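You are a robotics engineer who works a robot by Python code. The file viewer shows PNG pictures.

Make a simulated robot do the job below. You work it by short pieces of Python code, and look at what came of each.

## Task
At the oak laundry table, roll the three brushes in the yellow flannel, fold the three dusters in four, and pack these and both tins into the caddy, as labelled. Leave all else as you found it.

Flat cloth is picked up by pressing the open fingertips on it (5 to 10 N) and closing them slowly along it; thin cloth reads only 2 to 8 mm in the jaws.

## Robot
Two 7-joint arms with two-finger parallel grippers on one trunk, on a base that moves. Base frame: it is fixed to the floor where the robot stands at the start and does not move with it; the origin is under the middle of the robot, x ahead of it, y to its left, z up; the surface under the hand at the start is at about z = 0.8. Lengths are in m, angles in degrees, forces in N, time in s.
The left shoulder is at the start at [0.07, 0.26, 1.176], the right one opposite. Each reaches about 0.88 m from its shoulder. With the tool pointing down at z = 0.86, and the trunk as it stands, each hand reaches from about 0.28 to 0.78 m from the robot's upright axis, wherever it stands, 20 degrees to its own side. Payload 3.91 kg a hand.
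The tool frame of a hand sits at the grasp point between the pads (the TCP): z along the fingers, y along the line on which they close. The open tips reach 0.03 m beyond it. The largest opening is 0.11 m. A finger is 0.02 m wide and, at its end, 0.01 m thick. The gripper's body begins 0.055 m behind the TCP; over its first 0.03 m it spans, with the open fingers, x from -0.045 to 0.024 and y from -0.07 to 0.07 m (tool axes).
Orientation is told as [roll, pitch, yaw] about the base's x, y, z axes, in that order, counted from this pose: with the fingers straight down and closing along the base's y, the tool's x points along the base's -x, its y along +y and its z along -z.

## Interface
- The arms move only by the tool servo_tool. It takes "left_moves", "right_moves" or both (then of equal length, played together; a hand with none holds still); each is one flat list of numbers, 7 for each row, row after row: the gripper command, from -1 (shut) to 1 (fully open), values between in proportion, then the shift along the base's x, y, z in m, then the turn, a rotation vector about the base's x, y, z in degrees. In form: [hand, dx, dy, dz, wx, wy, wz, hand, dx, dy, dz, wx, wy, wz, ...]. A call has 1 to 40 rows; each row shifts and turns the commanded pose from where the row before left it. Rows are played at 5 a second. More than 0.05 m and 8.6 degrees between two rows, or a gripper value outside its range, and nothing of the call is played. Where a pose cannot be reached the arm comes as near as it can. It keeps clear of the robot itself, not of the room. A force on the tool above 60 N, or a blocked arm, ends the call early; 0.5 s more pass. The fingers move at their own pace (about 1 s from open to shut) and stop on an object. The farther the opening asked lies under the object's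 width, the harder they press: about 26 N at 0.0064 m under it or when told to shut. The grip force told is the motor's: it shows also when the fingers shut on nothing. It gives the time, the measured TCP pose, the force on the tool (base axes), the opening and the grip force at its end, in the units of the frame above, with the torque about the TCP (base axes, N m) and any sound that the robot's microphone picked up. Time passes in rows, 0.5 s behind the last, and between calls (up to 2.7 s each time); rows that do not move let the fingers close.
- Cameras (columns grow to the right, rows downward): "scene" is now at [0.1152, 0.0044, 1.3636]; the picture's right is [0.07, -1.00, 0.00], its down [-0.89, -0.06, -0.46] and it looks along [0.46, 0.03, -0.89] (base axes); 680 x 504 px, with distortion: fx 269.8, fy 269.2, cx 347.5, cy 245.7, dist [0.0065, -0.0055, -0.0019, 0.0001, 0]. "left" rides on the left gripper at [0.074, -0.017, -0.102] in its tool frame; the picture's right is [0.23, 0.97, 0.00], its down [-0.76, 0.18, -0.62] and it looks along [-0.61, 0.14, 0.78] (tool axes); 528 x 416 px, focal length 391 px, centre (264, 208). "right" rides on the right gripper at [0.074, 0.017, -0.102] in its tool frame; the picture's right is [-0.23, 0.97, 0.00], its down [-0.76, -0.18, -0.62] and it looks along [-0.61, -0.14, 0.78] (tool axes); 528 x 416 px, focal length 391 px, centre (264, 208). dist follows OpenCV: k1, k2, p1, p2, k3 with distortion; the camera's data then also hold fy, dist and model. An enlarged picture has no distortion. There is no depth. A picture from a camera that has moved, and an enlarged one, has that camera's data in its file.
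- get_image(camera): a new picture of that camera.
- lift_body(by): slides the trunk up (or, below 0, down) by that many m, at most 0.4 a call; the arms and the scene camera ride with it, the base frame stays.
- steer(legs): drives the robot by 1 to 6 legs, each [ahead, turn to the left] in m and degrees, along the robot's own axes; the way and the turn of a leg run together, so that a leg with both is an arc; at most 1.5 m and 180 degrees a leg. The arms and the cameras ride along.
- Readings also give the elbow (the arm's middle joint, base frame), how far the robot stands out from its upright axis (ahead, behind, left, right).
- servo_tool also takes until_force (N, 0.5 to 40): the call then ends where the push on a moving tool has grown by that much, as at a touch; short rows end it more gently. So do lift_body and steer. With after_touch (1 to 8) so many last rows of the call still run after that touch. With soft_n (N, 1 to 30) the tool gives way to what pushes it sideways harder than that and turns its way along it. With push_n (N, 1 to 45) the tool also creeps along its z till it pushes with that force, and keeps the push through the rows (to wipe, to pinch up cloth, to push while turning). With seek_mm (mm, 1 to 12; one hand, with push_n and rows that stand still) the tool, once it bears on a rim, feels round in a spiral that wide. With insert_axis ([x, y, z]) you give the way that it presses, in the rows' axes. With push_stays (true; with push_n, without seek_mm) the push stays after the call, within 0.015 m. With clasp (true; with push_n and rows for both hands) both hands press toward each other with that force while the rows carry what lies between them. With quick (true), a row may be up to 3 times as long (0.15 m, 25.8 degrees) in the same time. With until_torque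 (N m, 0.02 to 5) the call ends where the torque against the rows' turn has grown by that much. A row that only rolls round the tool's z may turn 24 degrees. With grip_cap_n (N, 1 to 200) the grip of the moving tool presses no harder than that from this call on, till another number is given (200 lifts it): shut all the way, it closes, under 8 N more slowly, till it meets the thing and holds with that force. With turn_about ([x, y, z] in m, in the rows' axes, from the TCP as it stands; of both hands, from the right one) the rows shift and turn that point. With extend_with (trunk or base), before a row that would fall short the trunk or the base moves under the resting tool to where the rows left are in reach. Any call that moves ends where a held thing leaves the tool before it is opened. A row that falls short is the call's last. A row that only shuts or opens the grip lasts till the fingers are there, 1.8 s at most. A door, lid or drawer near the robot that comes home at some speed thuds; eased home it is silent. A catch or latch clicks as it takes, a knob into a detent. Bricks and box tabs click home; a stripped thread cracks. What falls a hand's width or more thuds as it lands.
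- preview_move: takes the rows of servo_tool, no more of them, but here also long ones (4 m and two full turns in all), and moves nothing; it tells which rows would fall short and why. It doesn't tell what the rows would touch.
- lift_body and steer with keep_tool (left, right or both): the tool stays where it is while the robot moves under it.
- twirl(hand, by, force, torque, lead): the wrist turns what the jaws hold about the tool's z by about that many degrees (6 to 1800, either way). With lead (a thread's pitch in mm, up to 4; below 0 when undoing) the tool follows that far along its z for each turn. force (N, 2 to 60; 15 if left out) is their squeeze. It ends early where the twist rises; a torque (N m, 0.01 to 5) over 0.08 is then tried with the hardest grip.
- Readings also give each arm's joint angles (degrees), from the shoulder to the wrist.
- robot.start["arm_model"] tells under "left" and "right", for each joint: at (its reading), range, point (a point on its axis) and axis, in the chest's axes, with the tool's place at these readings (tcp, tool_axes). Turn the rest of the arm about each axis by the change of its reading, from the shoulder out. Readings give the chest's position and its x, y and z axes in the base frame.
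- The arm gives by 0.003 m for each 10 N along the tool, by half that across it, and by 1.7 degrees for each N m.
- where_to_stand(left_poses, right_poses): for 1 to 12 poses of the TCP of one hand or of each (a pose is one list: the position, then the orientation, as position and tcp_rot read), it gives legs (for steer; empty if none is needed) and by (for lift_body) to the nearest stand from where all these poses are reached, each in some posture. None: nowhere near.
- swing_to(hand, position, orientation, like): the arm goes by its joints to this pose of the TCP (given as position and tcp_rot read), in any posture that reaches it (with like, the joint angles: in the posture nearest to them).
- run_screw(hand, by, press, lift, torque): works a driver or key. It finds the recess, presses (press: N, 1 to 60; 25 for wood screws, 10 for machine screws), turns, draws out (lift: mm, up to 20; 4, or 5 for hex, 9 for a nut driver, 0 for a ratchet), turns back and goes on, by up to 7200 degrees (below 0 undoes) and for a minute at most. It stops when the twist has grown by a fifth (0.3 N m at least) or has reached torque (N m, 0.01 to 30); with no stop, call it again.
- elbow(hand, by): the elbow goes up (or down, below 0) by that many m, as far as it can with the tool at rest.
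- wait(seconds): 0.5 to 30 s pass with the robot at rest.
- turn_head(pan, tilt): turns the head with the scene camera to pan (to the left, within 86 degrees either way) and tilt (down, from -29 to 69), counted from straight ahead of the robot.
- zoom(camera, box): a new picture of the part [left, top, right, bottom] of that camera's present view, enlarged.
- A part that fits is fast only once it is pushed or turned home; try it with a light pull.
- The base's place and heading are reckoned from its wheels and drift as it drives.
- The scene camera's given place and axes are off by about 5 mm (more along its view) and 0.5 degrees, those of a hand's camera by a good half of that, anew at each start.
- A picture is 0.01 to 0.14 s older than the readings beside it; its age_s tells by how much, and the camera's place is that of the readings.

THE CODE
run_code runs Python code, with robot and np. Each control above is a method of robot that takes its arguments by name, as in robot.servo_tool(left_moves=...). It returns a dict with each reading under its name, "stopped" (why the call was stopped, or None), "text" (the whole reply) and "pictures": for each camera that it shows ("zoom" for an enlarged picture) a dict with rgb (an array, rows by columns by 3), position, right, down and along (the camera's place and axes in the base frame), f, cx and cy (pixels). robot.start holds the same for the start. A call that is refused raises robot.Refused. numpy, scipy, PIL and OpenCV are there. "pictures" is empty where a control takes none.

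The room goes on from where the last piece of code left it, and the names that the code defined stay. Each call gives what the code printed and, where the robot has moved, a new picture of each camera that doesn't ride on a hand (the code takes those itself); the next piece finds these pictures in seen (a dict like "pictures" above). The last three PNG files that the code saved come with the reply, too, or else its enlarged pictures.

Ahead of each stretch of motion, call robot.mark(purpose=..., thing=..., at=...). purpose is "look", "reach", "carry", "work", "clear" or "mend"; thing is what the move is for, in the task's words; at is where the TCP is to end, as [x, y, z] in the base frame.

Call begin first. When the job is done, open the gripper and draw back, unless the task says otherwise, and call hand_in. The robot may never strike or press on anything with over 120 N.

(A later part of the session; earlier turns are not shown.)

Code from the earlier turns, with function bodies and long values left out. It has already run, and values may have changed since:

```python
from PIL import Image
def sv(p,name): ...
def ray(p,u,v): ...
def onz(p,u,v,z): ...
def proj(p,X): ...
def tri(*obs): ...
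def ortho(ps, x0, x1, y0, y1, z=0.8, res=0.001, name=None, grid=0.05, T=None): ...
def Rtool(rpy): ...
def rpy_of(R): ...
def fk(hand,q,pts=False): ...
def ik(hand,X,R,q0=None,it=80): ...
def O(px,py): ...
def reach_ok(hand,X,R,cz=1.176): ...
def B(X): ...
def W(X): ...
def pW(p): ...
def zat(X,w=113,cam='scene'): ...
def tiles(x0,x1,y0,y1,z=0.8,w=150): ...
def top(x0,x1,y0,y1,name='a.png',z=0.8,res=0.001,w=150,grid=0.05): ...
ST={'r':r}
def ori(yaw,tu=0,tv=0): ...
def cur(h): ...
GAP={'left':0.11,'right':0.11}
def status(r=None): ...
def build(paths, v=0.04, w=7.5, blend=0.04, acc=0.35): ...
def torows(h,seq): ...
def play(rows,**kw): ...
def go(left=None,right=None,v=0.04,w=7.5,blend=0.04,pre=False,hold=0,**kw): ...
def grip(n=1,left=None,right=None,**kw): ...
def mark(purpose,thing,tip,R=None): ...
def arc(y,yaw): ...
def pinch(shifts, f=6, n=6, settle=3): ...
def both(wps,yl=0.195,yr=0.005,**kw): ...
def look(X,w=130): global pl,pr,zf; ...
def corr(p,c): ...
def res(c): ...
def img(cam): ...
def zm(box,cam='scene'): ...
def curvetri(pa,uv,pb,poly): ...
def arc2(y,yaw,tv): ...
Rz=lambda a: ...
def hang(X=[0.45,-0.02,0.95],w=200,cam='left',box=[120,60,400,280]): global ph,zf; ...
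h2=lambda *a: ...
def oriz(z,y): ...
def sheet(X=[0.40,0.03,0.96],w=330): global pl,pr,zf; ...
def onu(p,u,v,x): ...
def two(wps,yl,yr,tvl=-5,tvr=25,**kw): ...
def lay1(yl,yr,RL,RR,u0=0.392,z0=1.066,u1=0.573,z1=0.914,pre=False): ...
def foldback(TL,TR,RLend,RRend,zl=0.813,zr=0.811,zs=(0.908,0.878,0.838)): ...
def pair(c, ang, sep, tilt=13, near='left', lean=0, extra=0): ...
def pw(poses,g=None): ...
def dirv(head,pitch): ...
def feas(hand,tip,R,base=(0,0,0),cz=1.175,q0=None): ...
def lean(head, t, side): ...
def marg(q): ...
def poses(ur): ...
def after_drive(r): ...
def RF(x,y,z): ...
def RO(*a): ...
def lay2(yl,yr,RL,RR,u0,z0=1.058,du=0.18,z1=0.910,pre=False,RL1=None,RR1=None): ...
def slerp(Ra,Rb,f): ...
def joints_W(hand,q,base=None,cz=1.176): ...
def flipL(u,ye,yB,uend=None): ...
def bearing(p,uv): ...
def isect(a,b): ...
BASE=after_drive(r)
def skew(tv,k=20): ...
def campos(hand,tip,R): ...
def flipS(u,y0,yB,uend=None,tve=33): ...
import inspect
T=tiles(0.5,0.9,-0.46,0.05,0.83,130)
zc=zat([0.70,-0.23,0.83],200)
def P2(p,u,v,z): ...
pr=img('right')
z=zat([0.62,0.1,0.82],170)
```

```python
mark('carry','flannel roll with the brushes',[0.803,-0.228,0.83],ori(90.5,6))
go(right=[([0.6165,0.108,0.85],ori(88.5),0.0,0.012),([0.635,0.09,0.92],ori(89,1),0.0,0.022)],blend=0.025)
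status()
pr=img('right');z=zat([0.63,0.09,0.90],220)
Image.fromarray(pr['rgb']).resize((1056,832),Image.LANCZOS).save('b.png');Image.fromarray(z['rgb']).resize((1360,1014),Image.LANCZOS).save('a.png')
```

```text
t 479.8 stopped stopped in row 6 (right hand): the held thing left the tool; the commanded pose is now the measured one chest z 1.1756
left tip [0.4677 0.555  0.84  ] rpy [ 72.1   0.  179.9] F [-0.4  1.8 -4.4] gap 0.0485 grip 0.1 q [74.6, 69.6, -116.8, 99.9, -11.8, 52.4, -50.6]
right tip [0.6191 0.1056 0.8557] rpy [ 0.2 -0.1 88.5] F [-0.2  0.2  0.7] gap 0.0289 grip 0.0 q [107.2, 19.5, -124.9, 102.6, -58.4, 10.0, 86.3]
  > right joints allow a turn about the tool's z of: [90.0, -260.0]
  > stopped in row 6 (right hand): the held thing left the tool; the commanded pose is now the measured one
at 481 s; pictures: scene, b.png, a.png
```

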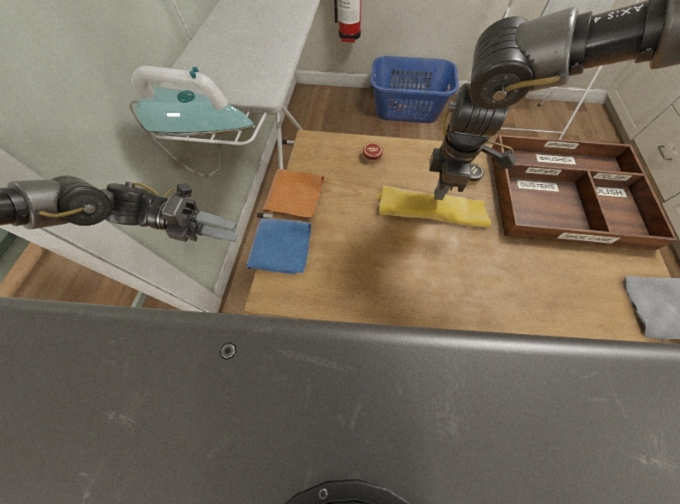

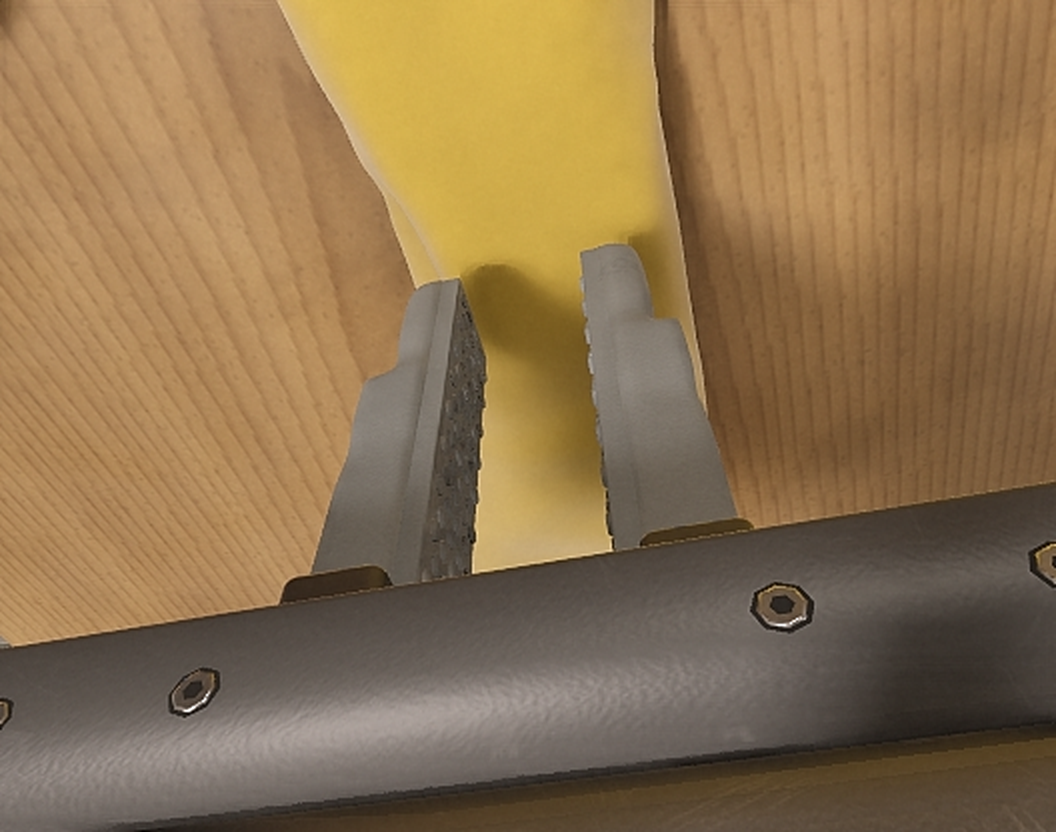

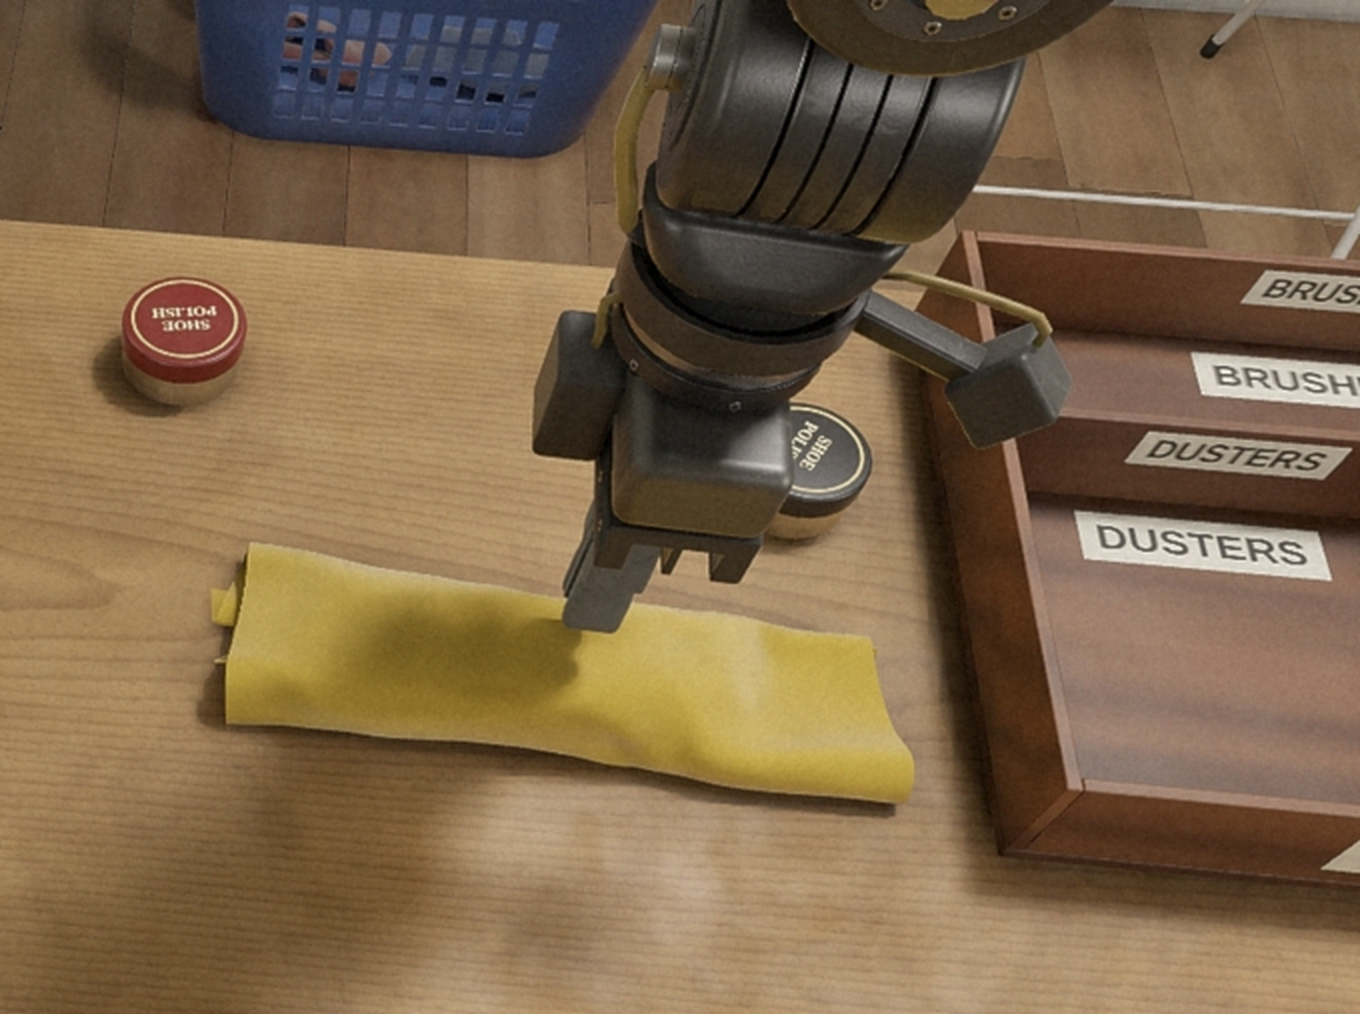

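```python
import glob
print(sorted(glob.glob('*.png')))
s0=robot.start['pictures']['scene']
Image.fromarray(s0['rgb']).resize((1700,1260),Image.LANCZOS).save('a.png')
pics=[k for k,v in globals().items() if isinstance(v,dict) and 'rgb' in v]
print([(k,globals()[k]['rgb'].shape,round(globals()[k]['f'])) for k in pics])
```

```text
['a.png', 'b.png', 'c.png']
[('p', (416, 528, 3), 391), ('z', (507, 680, 3), 835), ('z2', (507, 680, 3), 2278), ('z3', (507, 680, 3), 1416), ('pl', (416, 528, 3), 391), ('pr', (416, 528, 3), 391), ('S0', (504, 680, 3), 270), ('pl0', (416, 528, 3), 391), ('pr0', (416, 528, 3), 391), ('za', (507, 680, 3), 760), ('zb', (507, 680, 3), 2624), ('zc', (507, 680, 3), 911), ('zo', (507, 680, 3), 2624), ('zbl', (507, 680, 3), 1669), ('zg', (507, 680, 3), 1618), ('pl1', (416, 528, 3), 391), ('pr1', (416, 528, 3), 391), ('zbk', (507, 680, 3), 1627), ('zcd', (507, 680, 3), 1150), ('zl', (507, 680, 3), 1944), ('zb2', (507, 680, 3), 1413), ('p2', (416, 528, 3), 1586), ('zf', (507, 680, 3), 1223), ('s', (504, 680, 3), 270), ('zf2', (507, 680, 3), 2040), ('z1', (507, 680, 3), 2624), ('zr', (416, 528, 3), 763), ('zn', (507, 680, 3), 1223), ('z31', (507, 680, 3), 1412), ('zfc', (507, 680, 3), 1624), ('prg', (416, 528, 3), 391), ('zg1', (507, 680, 3), 1921), ('zg2', (416, 528, 3), 711), ('zgc', (507, 680, 3), 1618), ('ph', (416, 528, 3), 644), ('zc1', (507, 680, 3), 3032), ('ph2', (416, 528, 3), 1473), ('zt', (507, 680, 3), 915), ('zt2', (507, 680, 3), 830), ('zf0', (507, 680, 3), 918), ('ph0', (416, 528, 3), 859), ('p3', (416, 528, 3), 1868), ('s_org', (504, 680, 3), 270), ('zo0', (507, 680, 3), 2163), ('s0', (504, 680, 3), 270)]
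at 481 s; pictures: a.png
```

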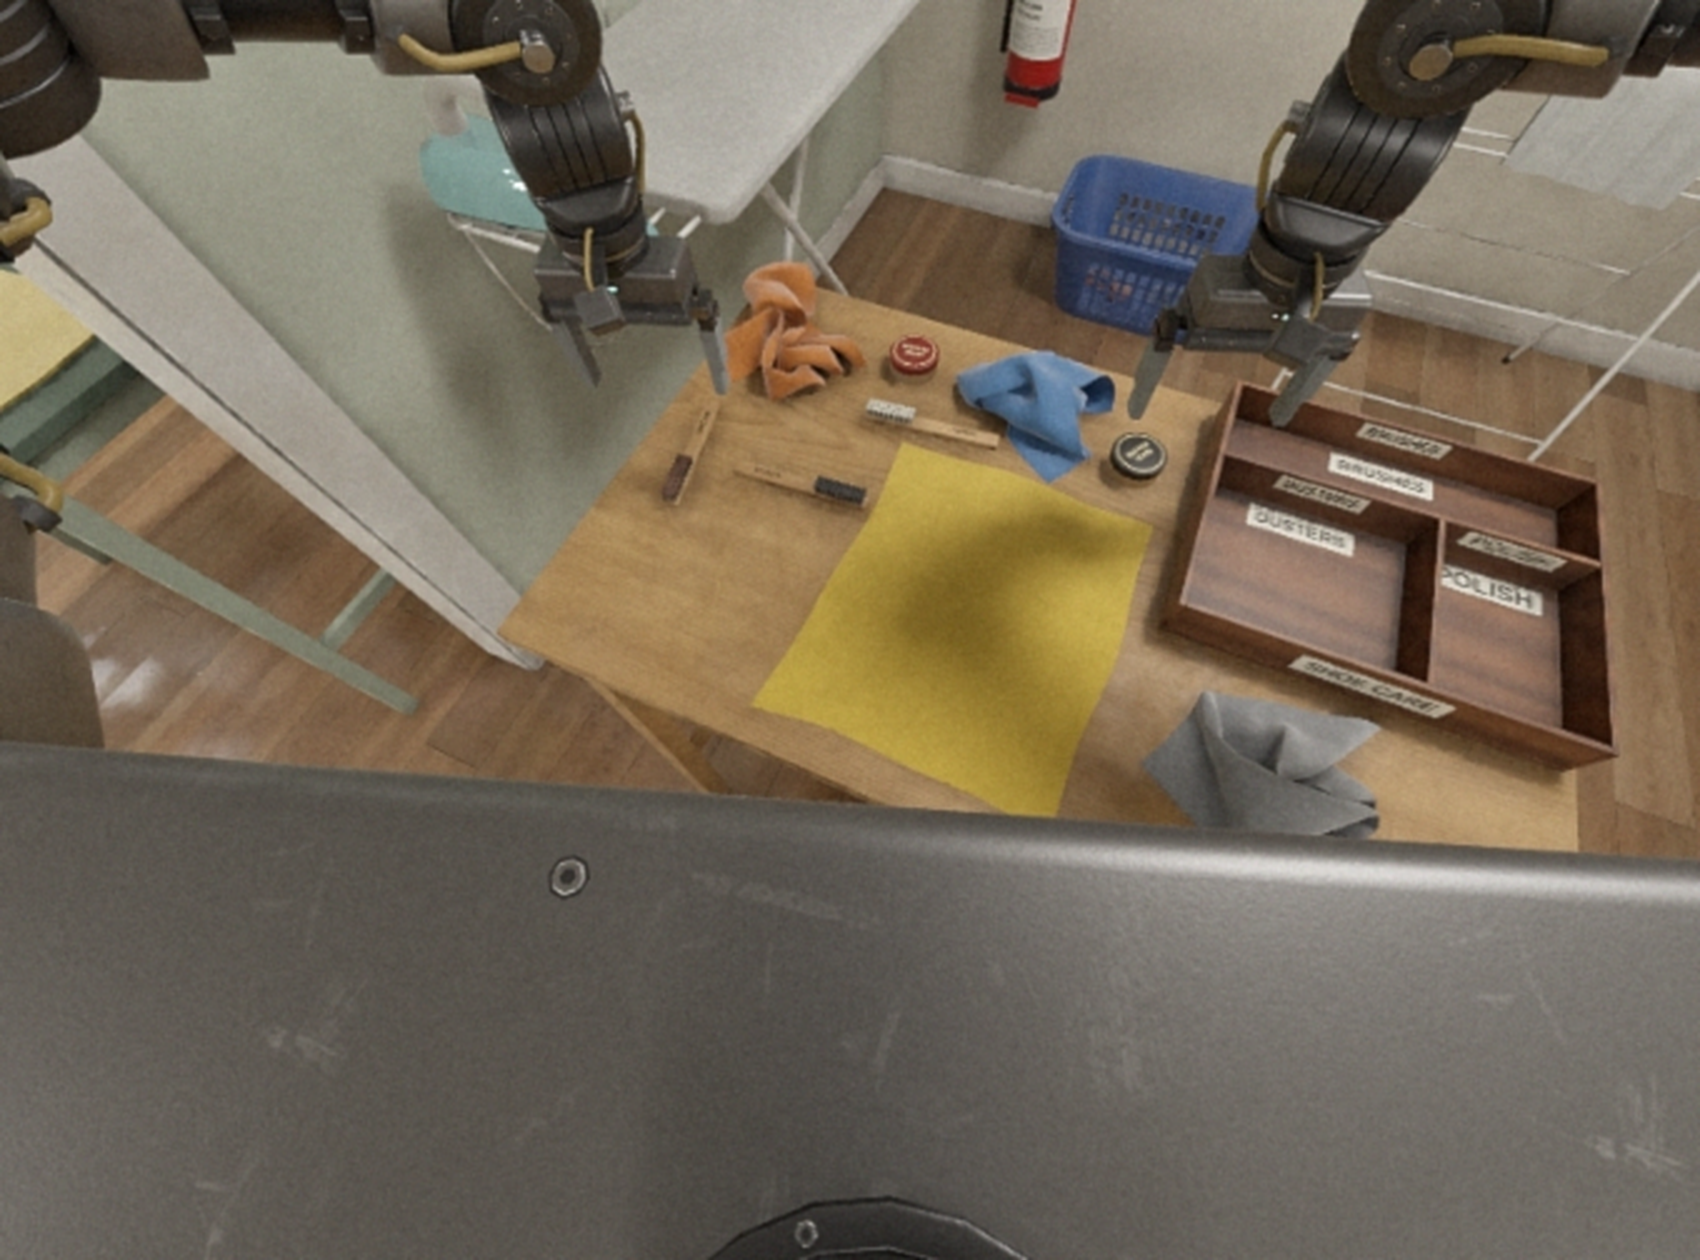

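```python
names=['zb','zb2','zbk','z2','z3','zl']
ims=[np.array(Image.fromarray(globals()[n]['rgb']).resize((510,380))) for n in names]
Image.fromarray(np.vstack([np.hstack(ims[:3]),np.hstack(ims[3:])])).save('a.png')
zr1=zat([0.615,0.17,0.815],100);zr2=zat([0.615,0.03,0.815],100)
Image.fromarray(np.hstack([zr1['rgb'],zr2['rgb']])).save('b.png')
pl=img('left');print(proj(pl,[0.615,0.24,0.81]))
```

```text
[[ 388.4061 -185.5958]]
at 481 s; pictures: a.png, b.png
```

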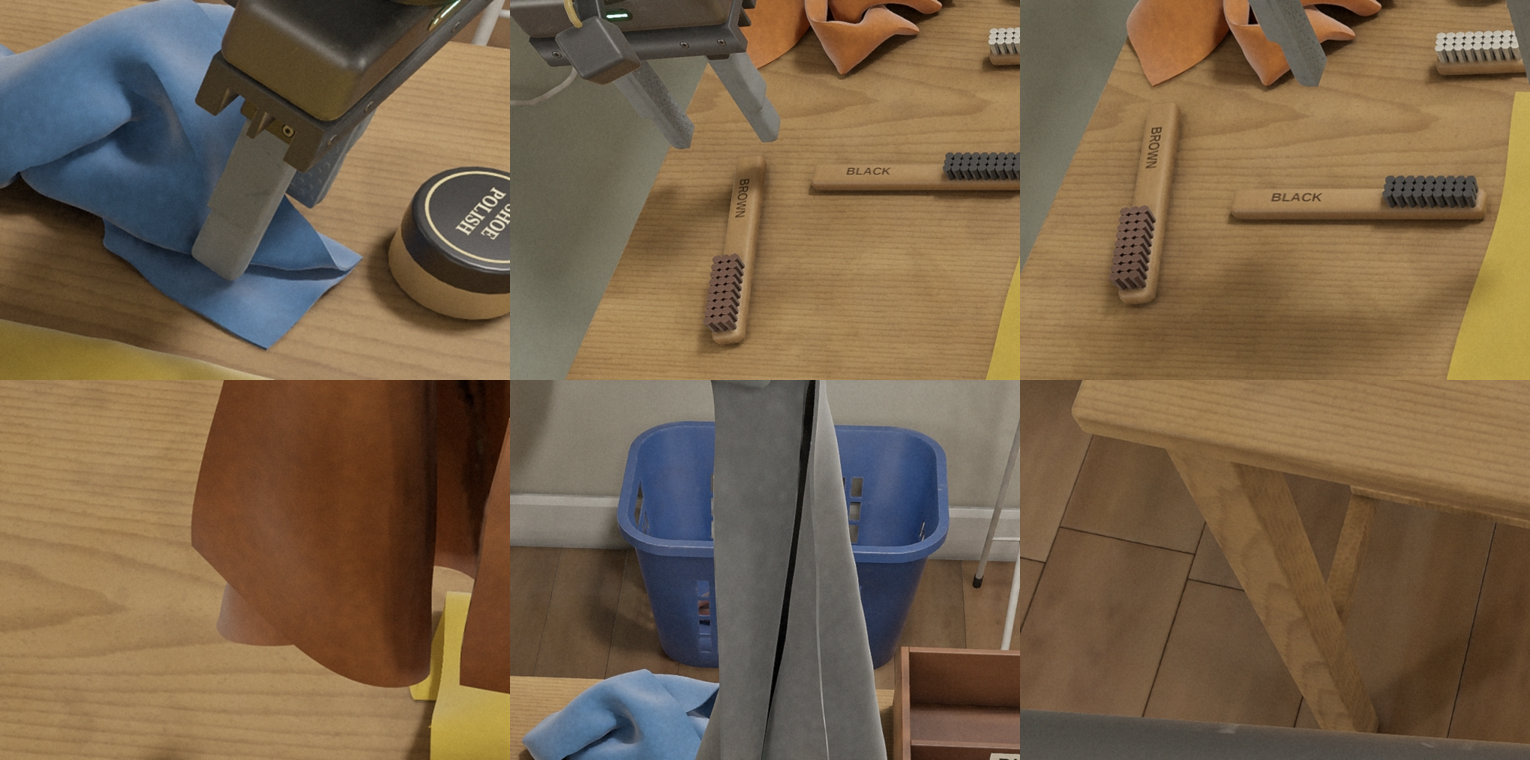

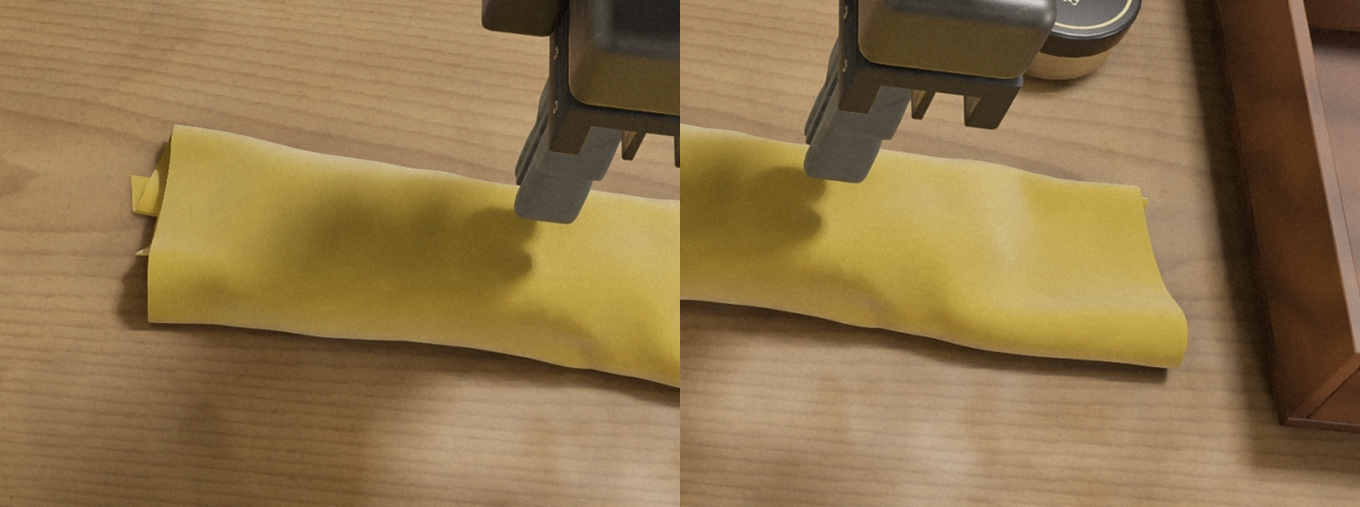

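```python
mark('mend','flannel roll with the brushes',[0.6165,0.108,0.8025],ori(88.5))
GAP['right']=0.03
go(right=[([0.6165,0.108,0.846],ori(88.5),0.096,0.0025),([0.6165,0.108,0.8025],ori(88.5),0.096,0.016)],blend=0.004)
status()
pr=img('right');Image.fromarray(pr['rgb']).resize((1056,832),Image.LANCZOS).save('b.png')
```

```text
t 483.1 stopped None chest z 1.1756
left tip [0.4679 0.555  0.8399] rpy [ 72.1   0.  179.9] F [-0.4  1.8 -4.3] gap 0.0485 grip 0.0 q [74.6, 69.6, -116.8, 99.9, -11.8, 52.4, -50.6]
right tip [0.6168 0.1083 0.8027] rpy [ 0.  -0.1 88.5] F [-0.5 -0.7  0.4] gap 0.0961 grip 0.2 q [100.7, 18.4, -126.0, 99.9, -56.2, 4.7, 85.1]
  > right joints allow a turn about the tool's z of: [90.0, -260.0]
at 483 s; pictures: scene, b.png
```

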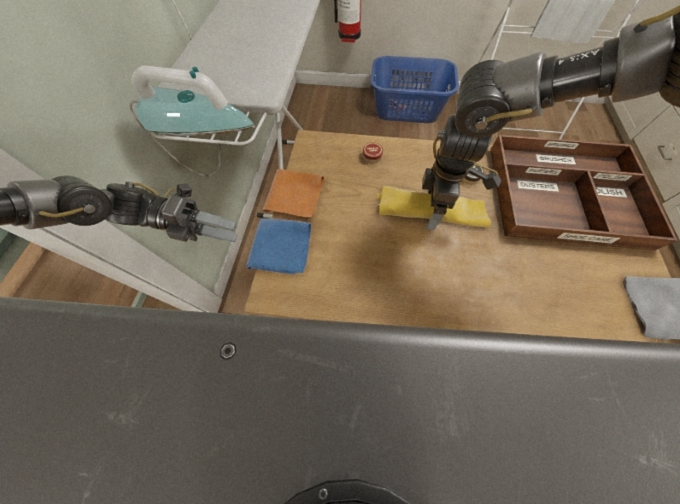

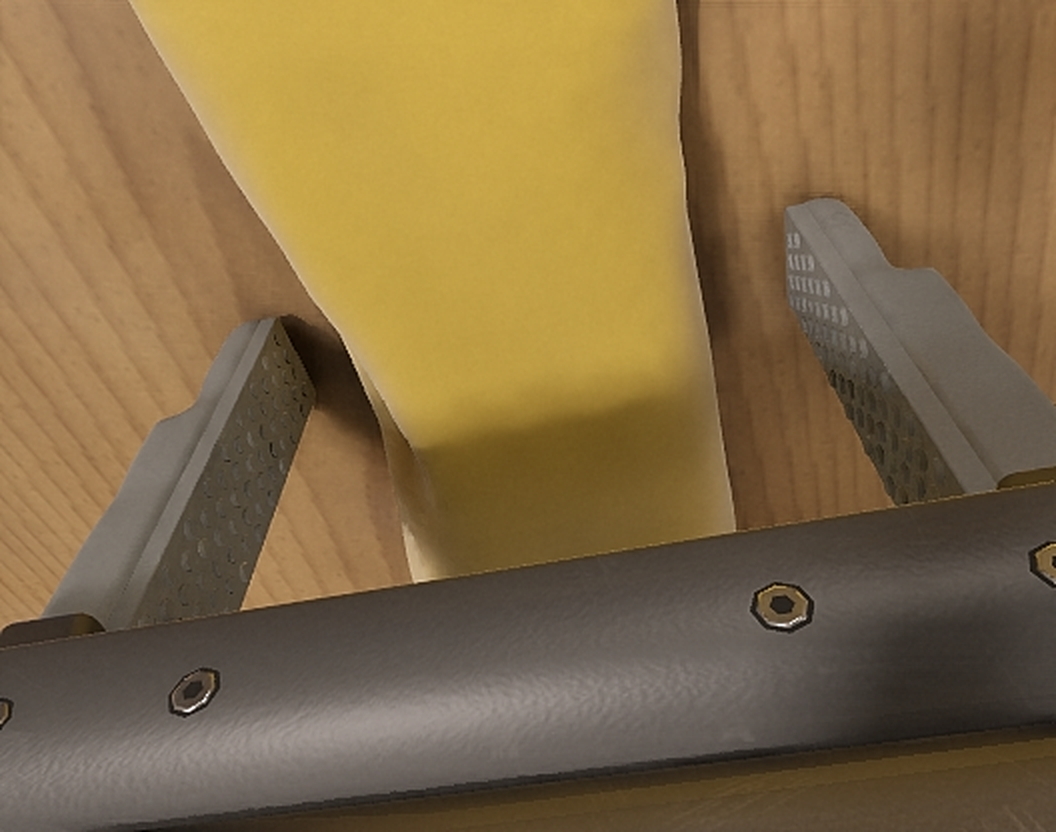

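```python
grip(3,right=0.0,grip_cap_n=12)
status()
pr=img('right');z=zat([0.62,0.1,0.82],170)
Image.fromarray(pr['rgb']).resize((1056,832),Image.LANCZOS).save('b.png');sv(z,'a.png')
```

```text
t 485.9 stopped None chest z 1.1756
left tip [0.4678 0.555  0.8398] rpy [ 72.1   0.  179.9] F [-0.3  1.8 -4.2] gap 0.0485 grip 0.0 q [74.6, 69.6, -116.8, 99.9, -11.8, 52.4, -50.6]
right tip [0.6168 0.1076 0.8022] rpy [ 0.1  0.  88.5] F [-2.8 -0.   0.6] gap 0.0572 grip 10.8 q [100.6, 18.5, -126.0, 99.8, -56.4, 4.7, 85.0]
  > right joints allow a turn about the tool's z of: [90.0, -260.0]
at 488 s; pictures: scene, b.png, a.png
```

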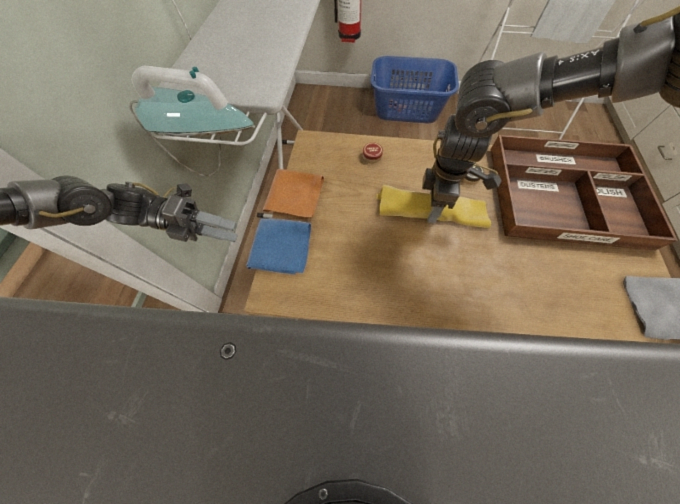

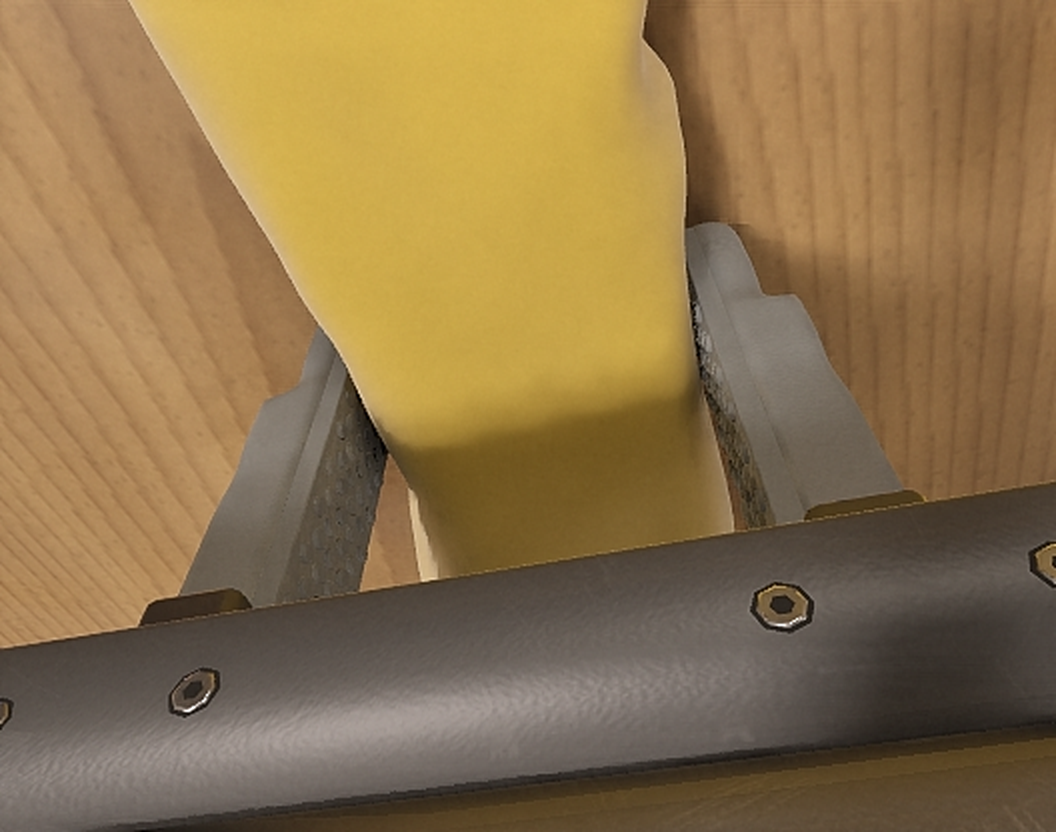

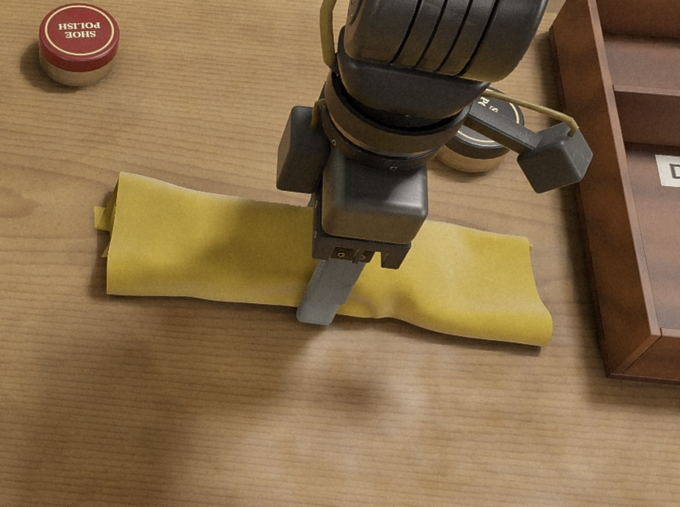

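```python
mark('carry','flannel roll with the brushes',[0.803,-0.228,0.825],ori(90.5,6))
go(right=[([0.6165,0.108,0.84],ori(88.5),0.0,0.008),([0.635,0.09,0.915],ori(89,1),0.0,0.018)],blend=0.025)
status()
pr=img('right');z=zat([0.63,0.09,0.90],220)
Image.fromarray(pr['rgb']).resize((1056,832),Image.LANCZOS).save('b.png');Image.fromarray(z['rgb']).resize((1360,1014),Image.LANCZOS).save('a.png')
```

```text
t 491.2 stopped None chest z 1.1761
left tip [0.468  0.555  0.8397] rpy [ 72.1   0.  179.9] F [-0.3  1.7 -4.2] gap 0.0485 grip 0.1 q [74.5, 69.5, -116.8, 99.9, -11.7, 52.4, -50.7]
right tip [0.6353 0.0908 0.9154] rpy [-1.  -0.2 88.9] F [-0.6  0.1 -0.4] gap 0.057 grip 10.2 q [113.9, 21.9, -123.6, 102.8, -61.5, 15.3, 83.5]
  > right joints allow a turn about the tool's z of: [90.0, -260.0]
at 493 s; pictures: scene, b.png, a.png
```

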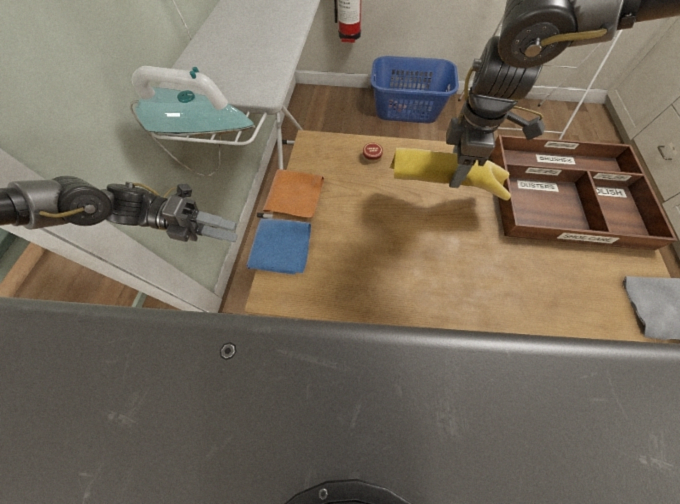

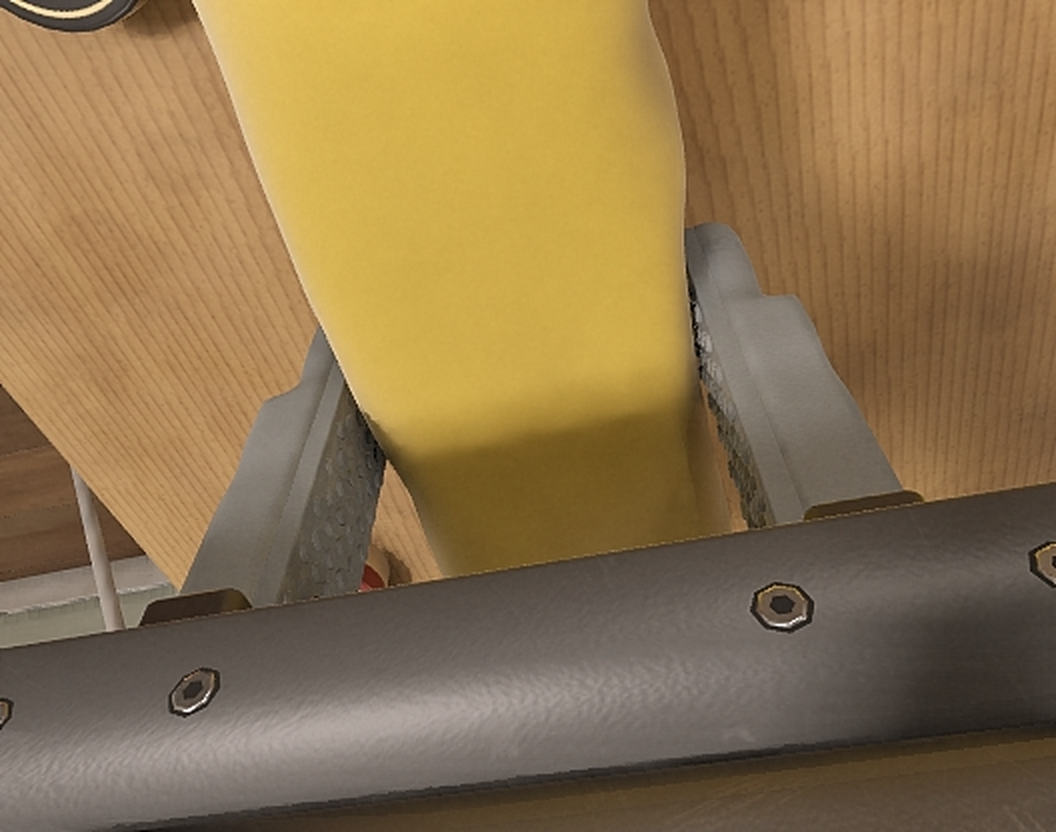

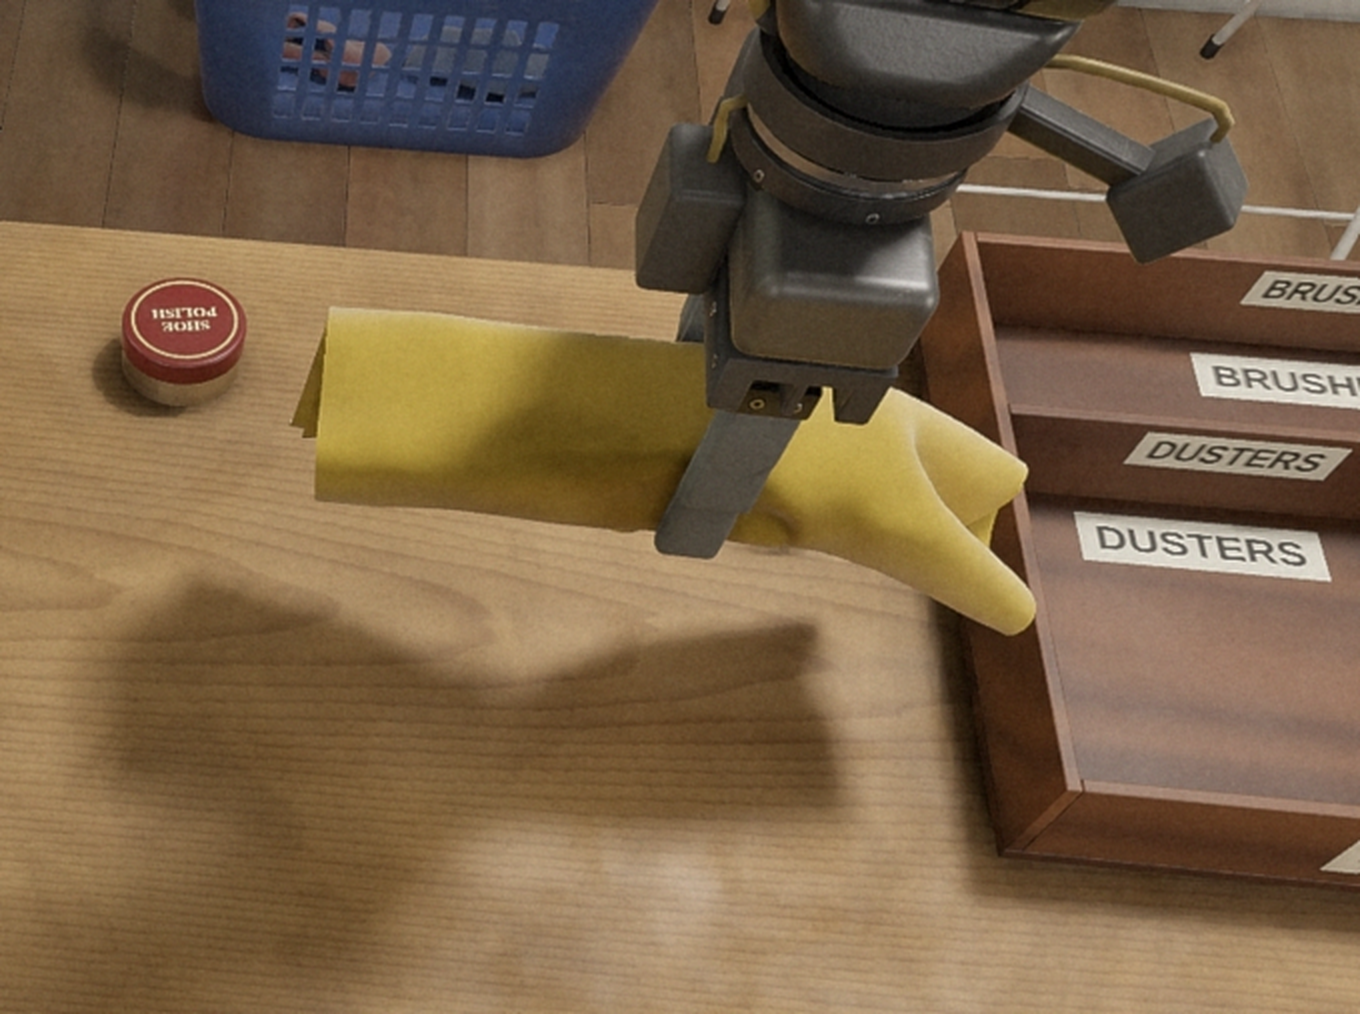

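```python
def ony(p,u,v,y):
    o=np.array(p['position']);a=(u-p['cx'])/p['f'];b=(v-p['cy'])/p['f']
    d=np.array(p['along'])+a*np.array(p['right'])+b*np.array(p['down']);return o+d*(y-o[1])/d[1]
for nm,uv in dict(near=(1030,622),far=(1027,470),dip=(975,530),tail=(985,545)).items():
    print(nm,[ony(z,uv[0]/2,uv[1]/2,y).round(3) for y in(-0.04,-0.032,-0.024)])
for nm,uv in dict(Lfar=(330,309),Lnear=(317,498),Ltail=(292,425)).items():
    print(nm,[P2(z,*uv,zz).round(3) for zz in(0.87,0.90,0.92,0.94)])
z=zat([0.63,0.0,0.91],90);sv(z,'a.png')
```

```text
near [array([ 0.613, -0.04 ,  0.878]), array([ 0.602, -0.032,  0.891]), array([ 0.591, -0.024,  0.904])]
far [array([ 0.672, -0.04 ,  0.892]), array([ 0.659, -0.032,  0.904]), array([ 0.647, -0.024,  0.917])]
dip [array([ 0.676, -0.04 ,  0.854]), array([ 0.663, -0.032,  0.868]), array([ 0.65 , -0.024,  0.881])]
tail [array([ 0.664, -0.04 ,  0.859]), array([ 0.652, -0.032,  0.873]), array([ 0.639, -0.024,  0.886])]
Lfar [array([0.746, 0.215, 0.87 ]), array([0.712, 0.217, 0.9  ]), array([0.69 , 0.219, 0.92 ]), array([0.668, 0.221, 0.94 ])]
Lnear [array([0.645, 0.214, 0.87 ]), array([0.618, 0.217, 0.9  ]), array([0.6  , 0.219, 0.92 ]), array([0.582, 0.221, 0.94 ])]
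Ltail [array([0.681, 0.226, 0.87 ]), array([0.651, 0.228, 0.9  ]), array([0.632, 0.23 , 0.92 ]), array([0.612, 0.231, 0.94 ])]
at 493 s; pictures: a.png
```

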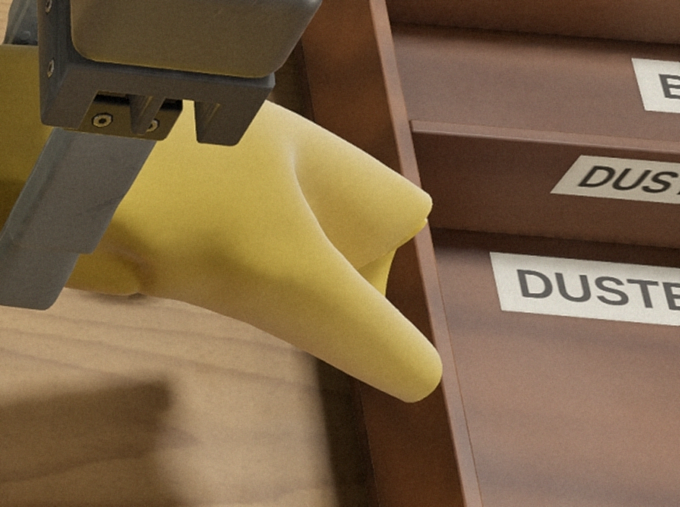

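```python
qR=ST['r']['right_joint angles']
for cz in(1.176,1.13,1.08):
  for t in(0,3,5,7):
    q,e=feas('right',[0.803,-0.228,0.82],ori(92,t),BASE,cz,qR);print(cz,t,q,e,marg(q))
go(right=[([0.70,-0.10,0.925],ori(91,3),0.0),([0.775,-0.226,0.912],ori(92,5),0.0),([0.80,-0.228,0.87],ori(92,5),0.0),([0.803,-0.228,0.82],ori(92,5),0.0)],v=0.025,pre=True)
```

```text
1.176 0 [  88.   23. -146.   19.  -56.   51.   17.] 0.0227 4
1.176 3 [  91.   26. -146.   29.  -50.   46.   23.] 0.009 14
1.176 5 [  90.   26. -146.   25.  -50.   47.   22.] 0.0001 10
1.176 7 [  94.   29. -146.   37.  -45.   40.   28.] 0.0001 22
1.13 0 [  93.   23. -146.   22.  -62.   51.   13.] 0.0218 7
1.13 3 [  96.   26. -146.   29.  -57.   47.   19.] 0.0089 14
1.13 5 [  96.   27. -146.   30.  -55.   46.   20.] 0.0002 15
1.13 7 [ 100.   30. -146.   40.  -50.   40.   26.] 0.0002 25
1.08 0 [ 103.   27. -146.   36.  -62.   46.   18.] 0.022 21
1.08 3 [  95.   21. -146.   14.  -71.   54.    4.] 0.0105 -1
1.08 5 [  99.   24. -146.   23.  -65.   50.   11.] 0.0006 8
1.08 7 [ 105.   30. -146.   40.  -56.   42.   22.] 0.0001 25
19 rows: every row is in reach
at 493 s; pictures: scene
```

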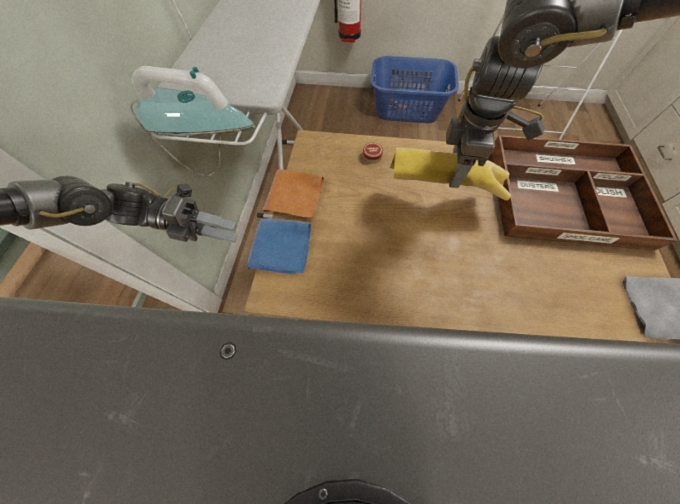

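```python
go(right=[([0.70,-0.08,0.925],ori(91,3),0.0),([0.778,-0.226,0.908],ori(92,7),0.0)],v=0.024,blend=0.06)
status()
pr=img('right');z=zat([0.78,-0.228,0.87],170)
Image.fromarray(pr['rgb']).resize((1056,832),Image.LANCZOS).save('b.png');Image.fromarray(z['rgb']).resize((1360,1014),Image.LANCZOS).save('a.png')
ortho(pr,0.68,0.92,-0.32,0.0,z=0.848,res=0.0004,name='c.png',grid=0.02)
```

```text
t 496.8 stopped None chest z 1.175
left tip [0.4677 0.5546 0.84  ] rpy [ 72.    0.  179.9] F [-0.4  1.7 -4.2] gap 0.0485 grip 0.1 q [74.7, 69.7, -116.8, 100.0, -11.9, 52.4, -50.6]
right tip [ 0.7778 -0.2268  0.9083] rpy [-7.4  0.5 92.3] F [-0.3 -0.2  0.1] gap 0.0562 grip 11.7 q [104.4, 38.1, -127.4, 49.6, -67.4, 24.5, 16.2]
  > right joints allow a turn about the tool's z of: [170.0, -200.0]
at 498 s; pictures: scene, b.png, a.png, c.png
```

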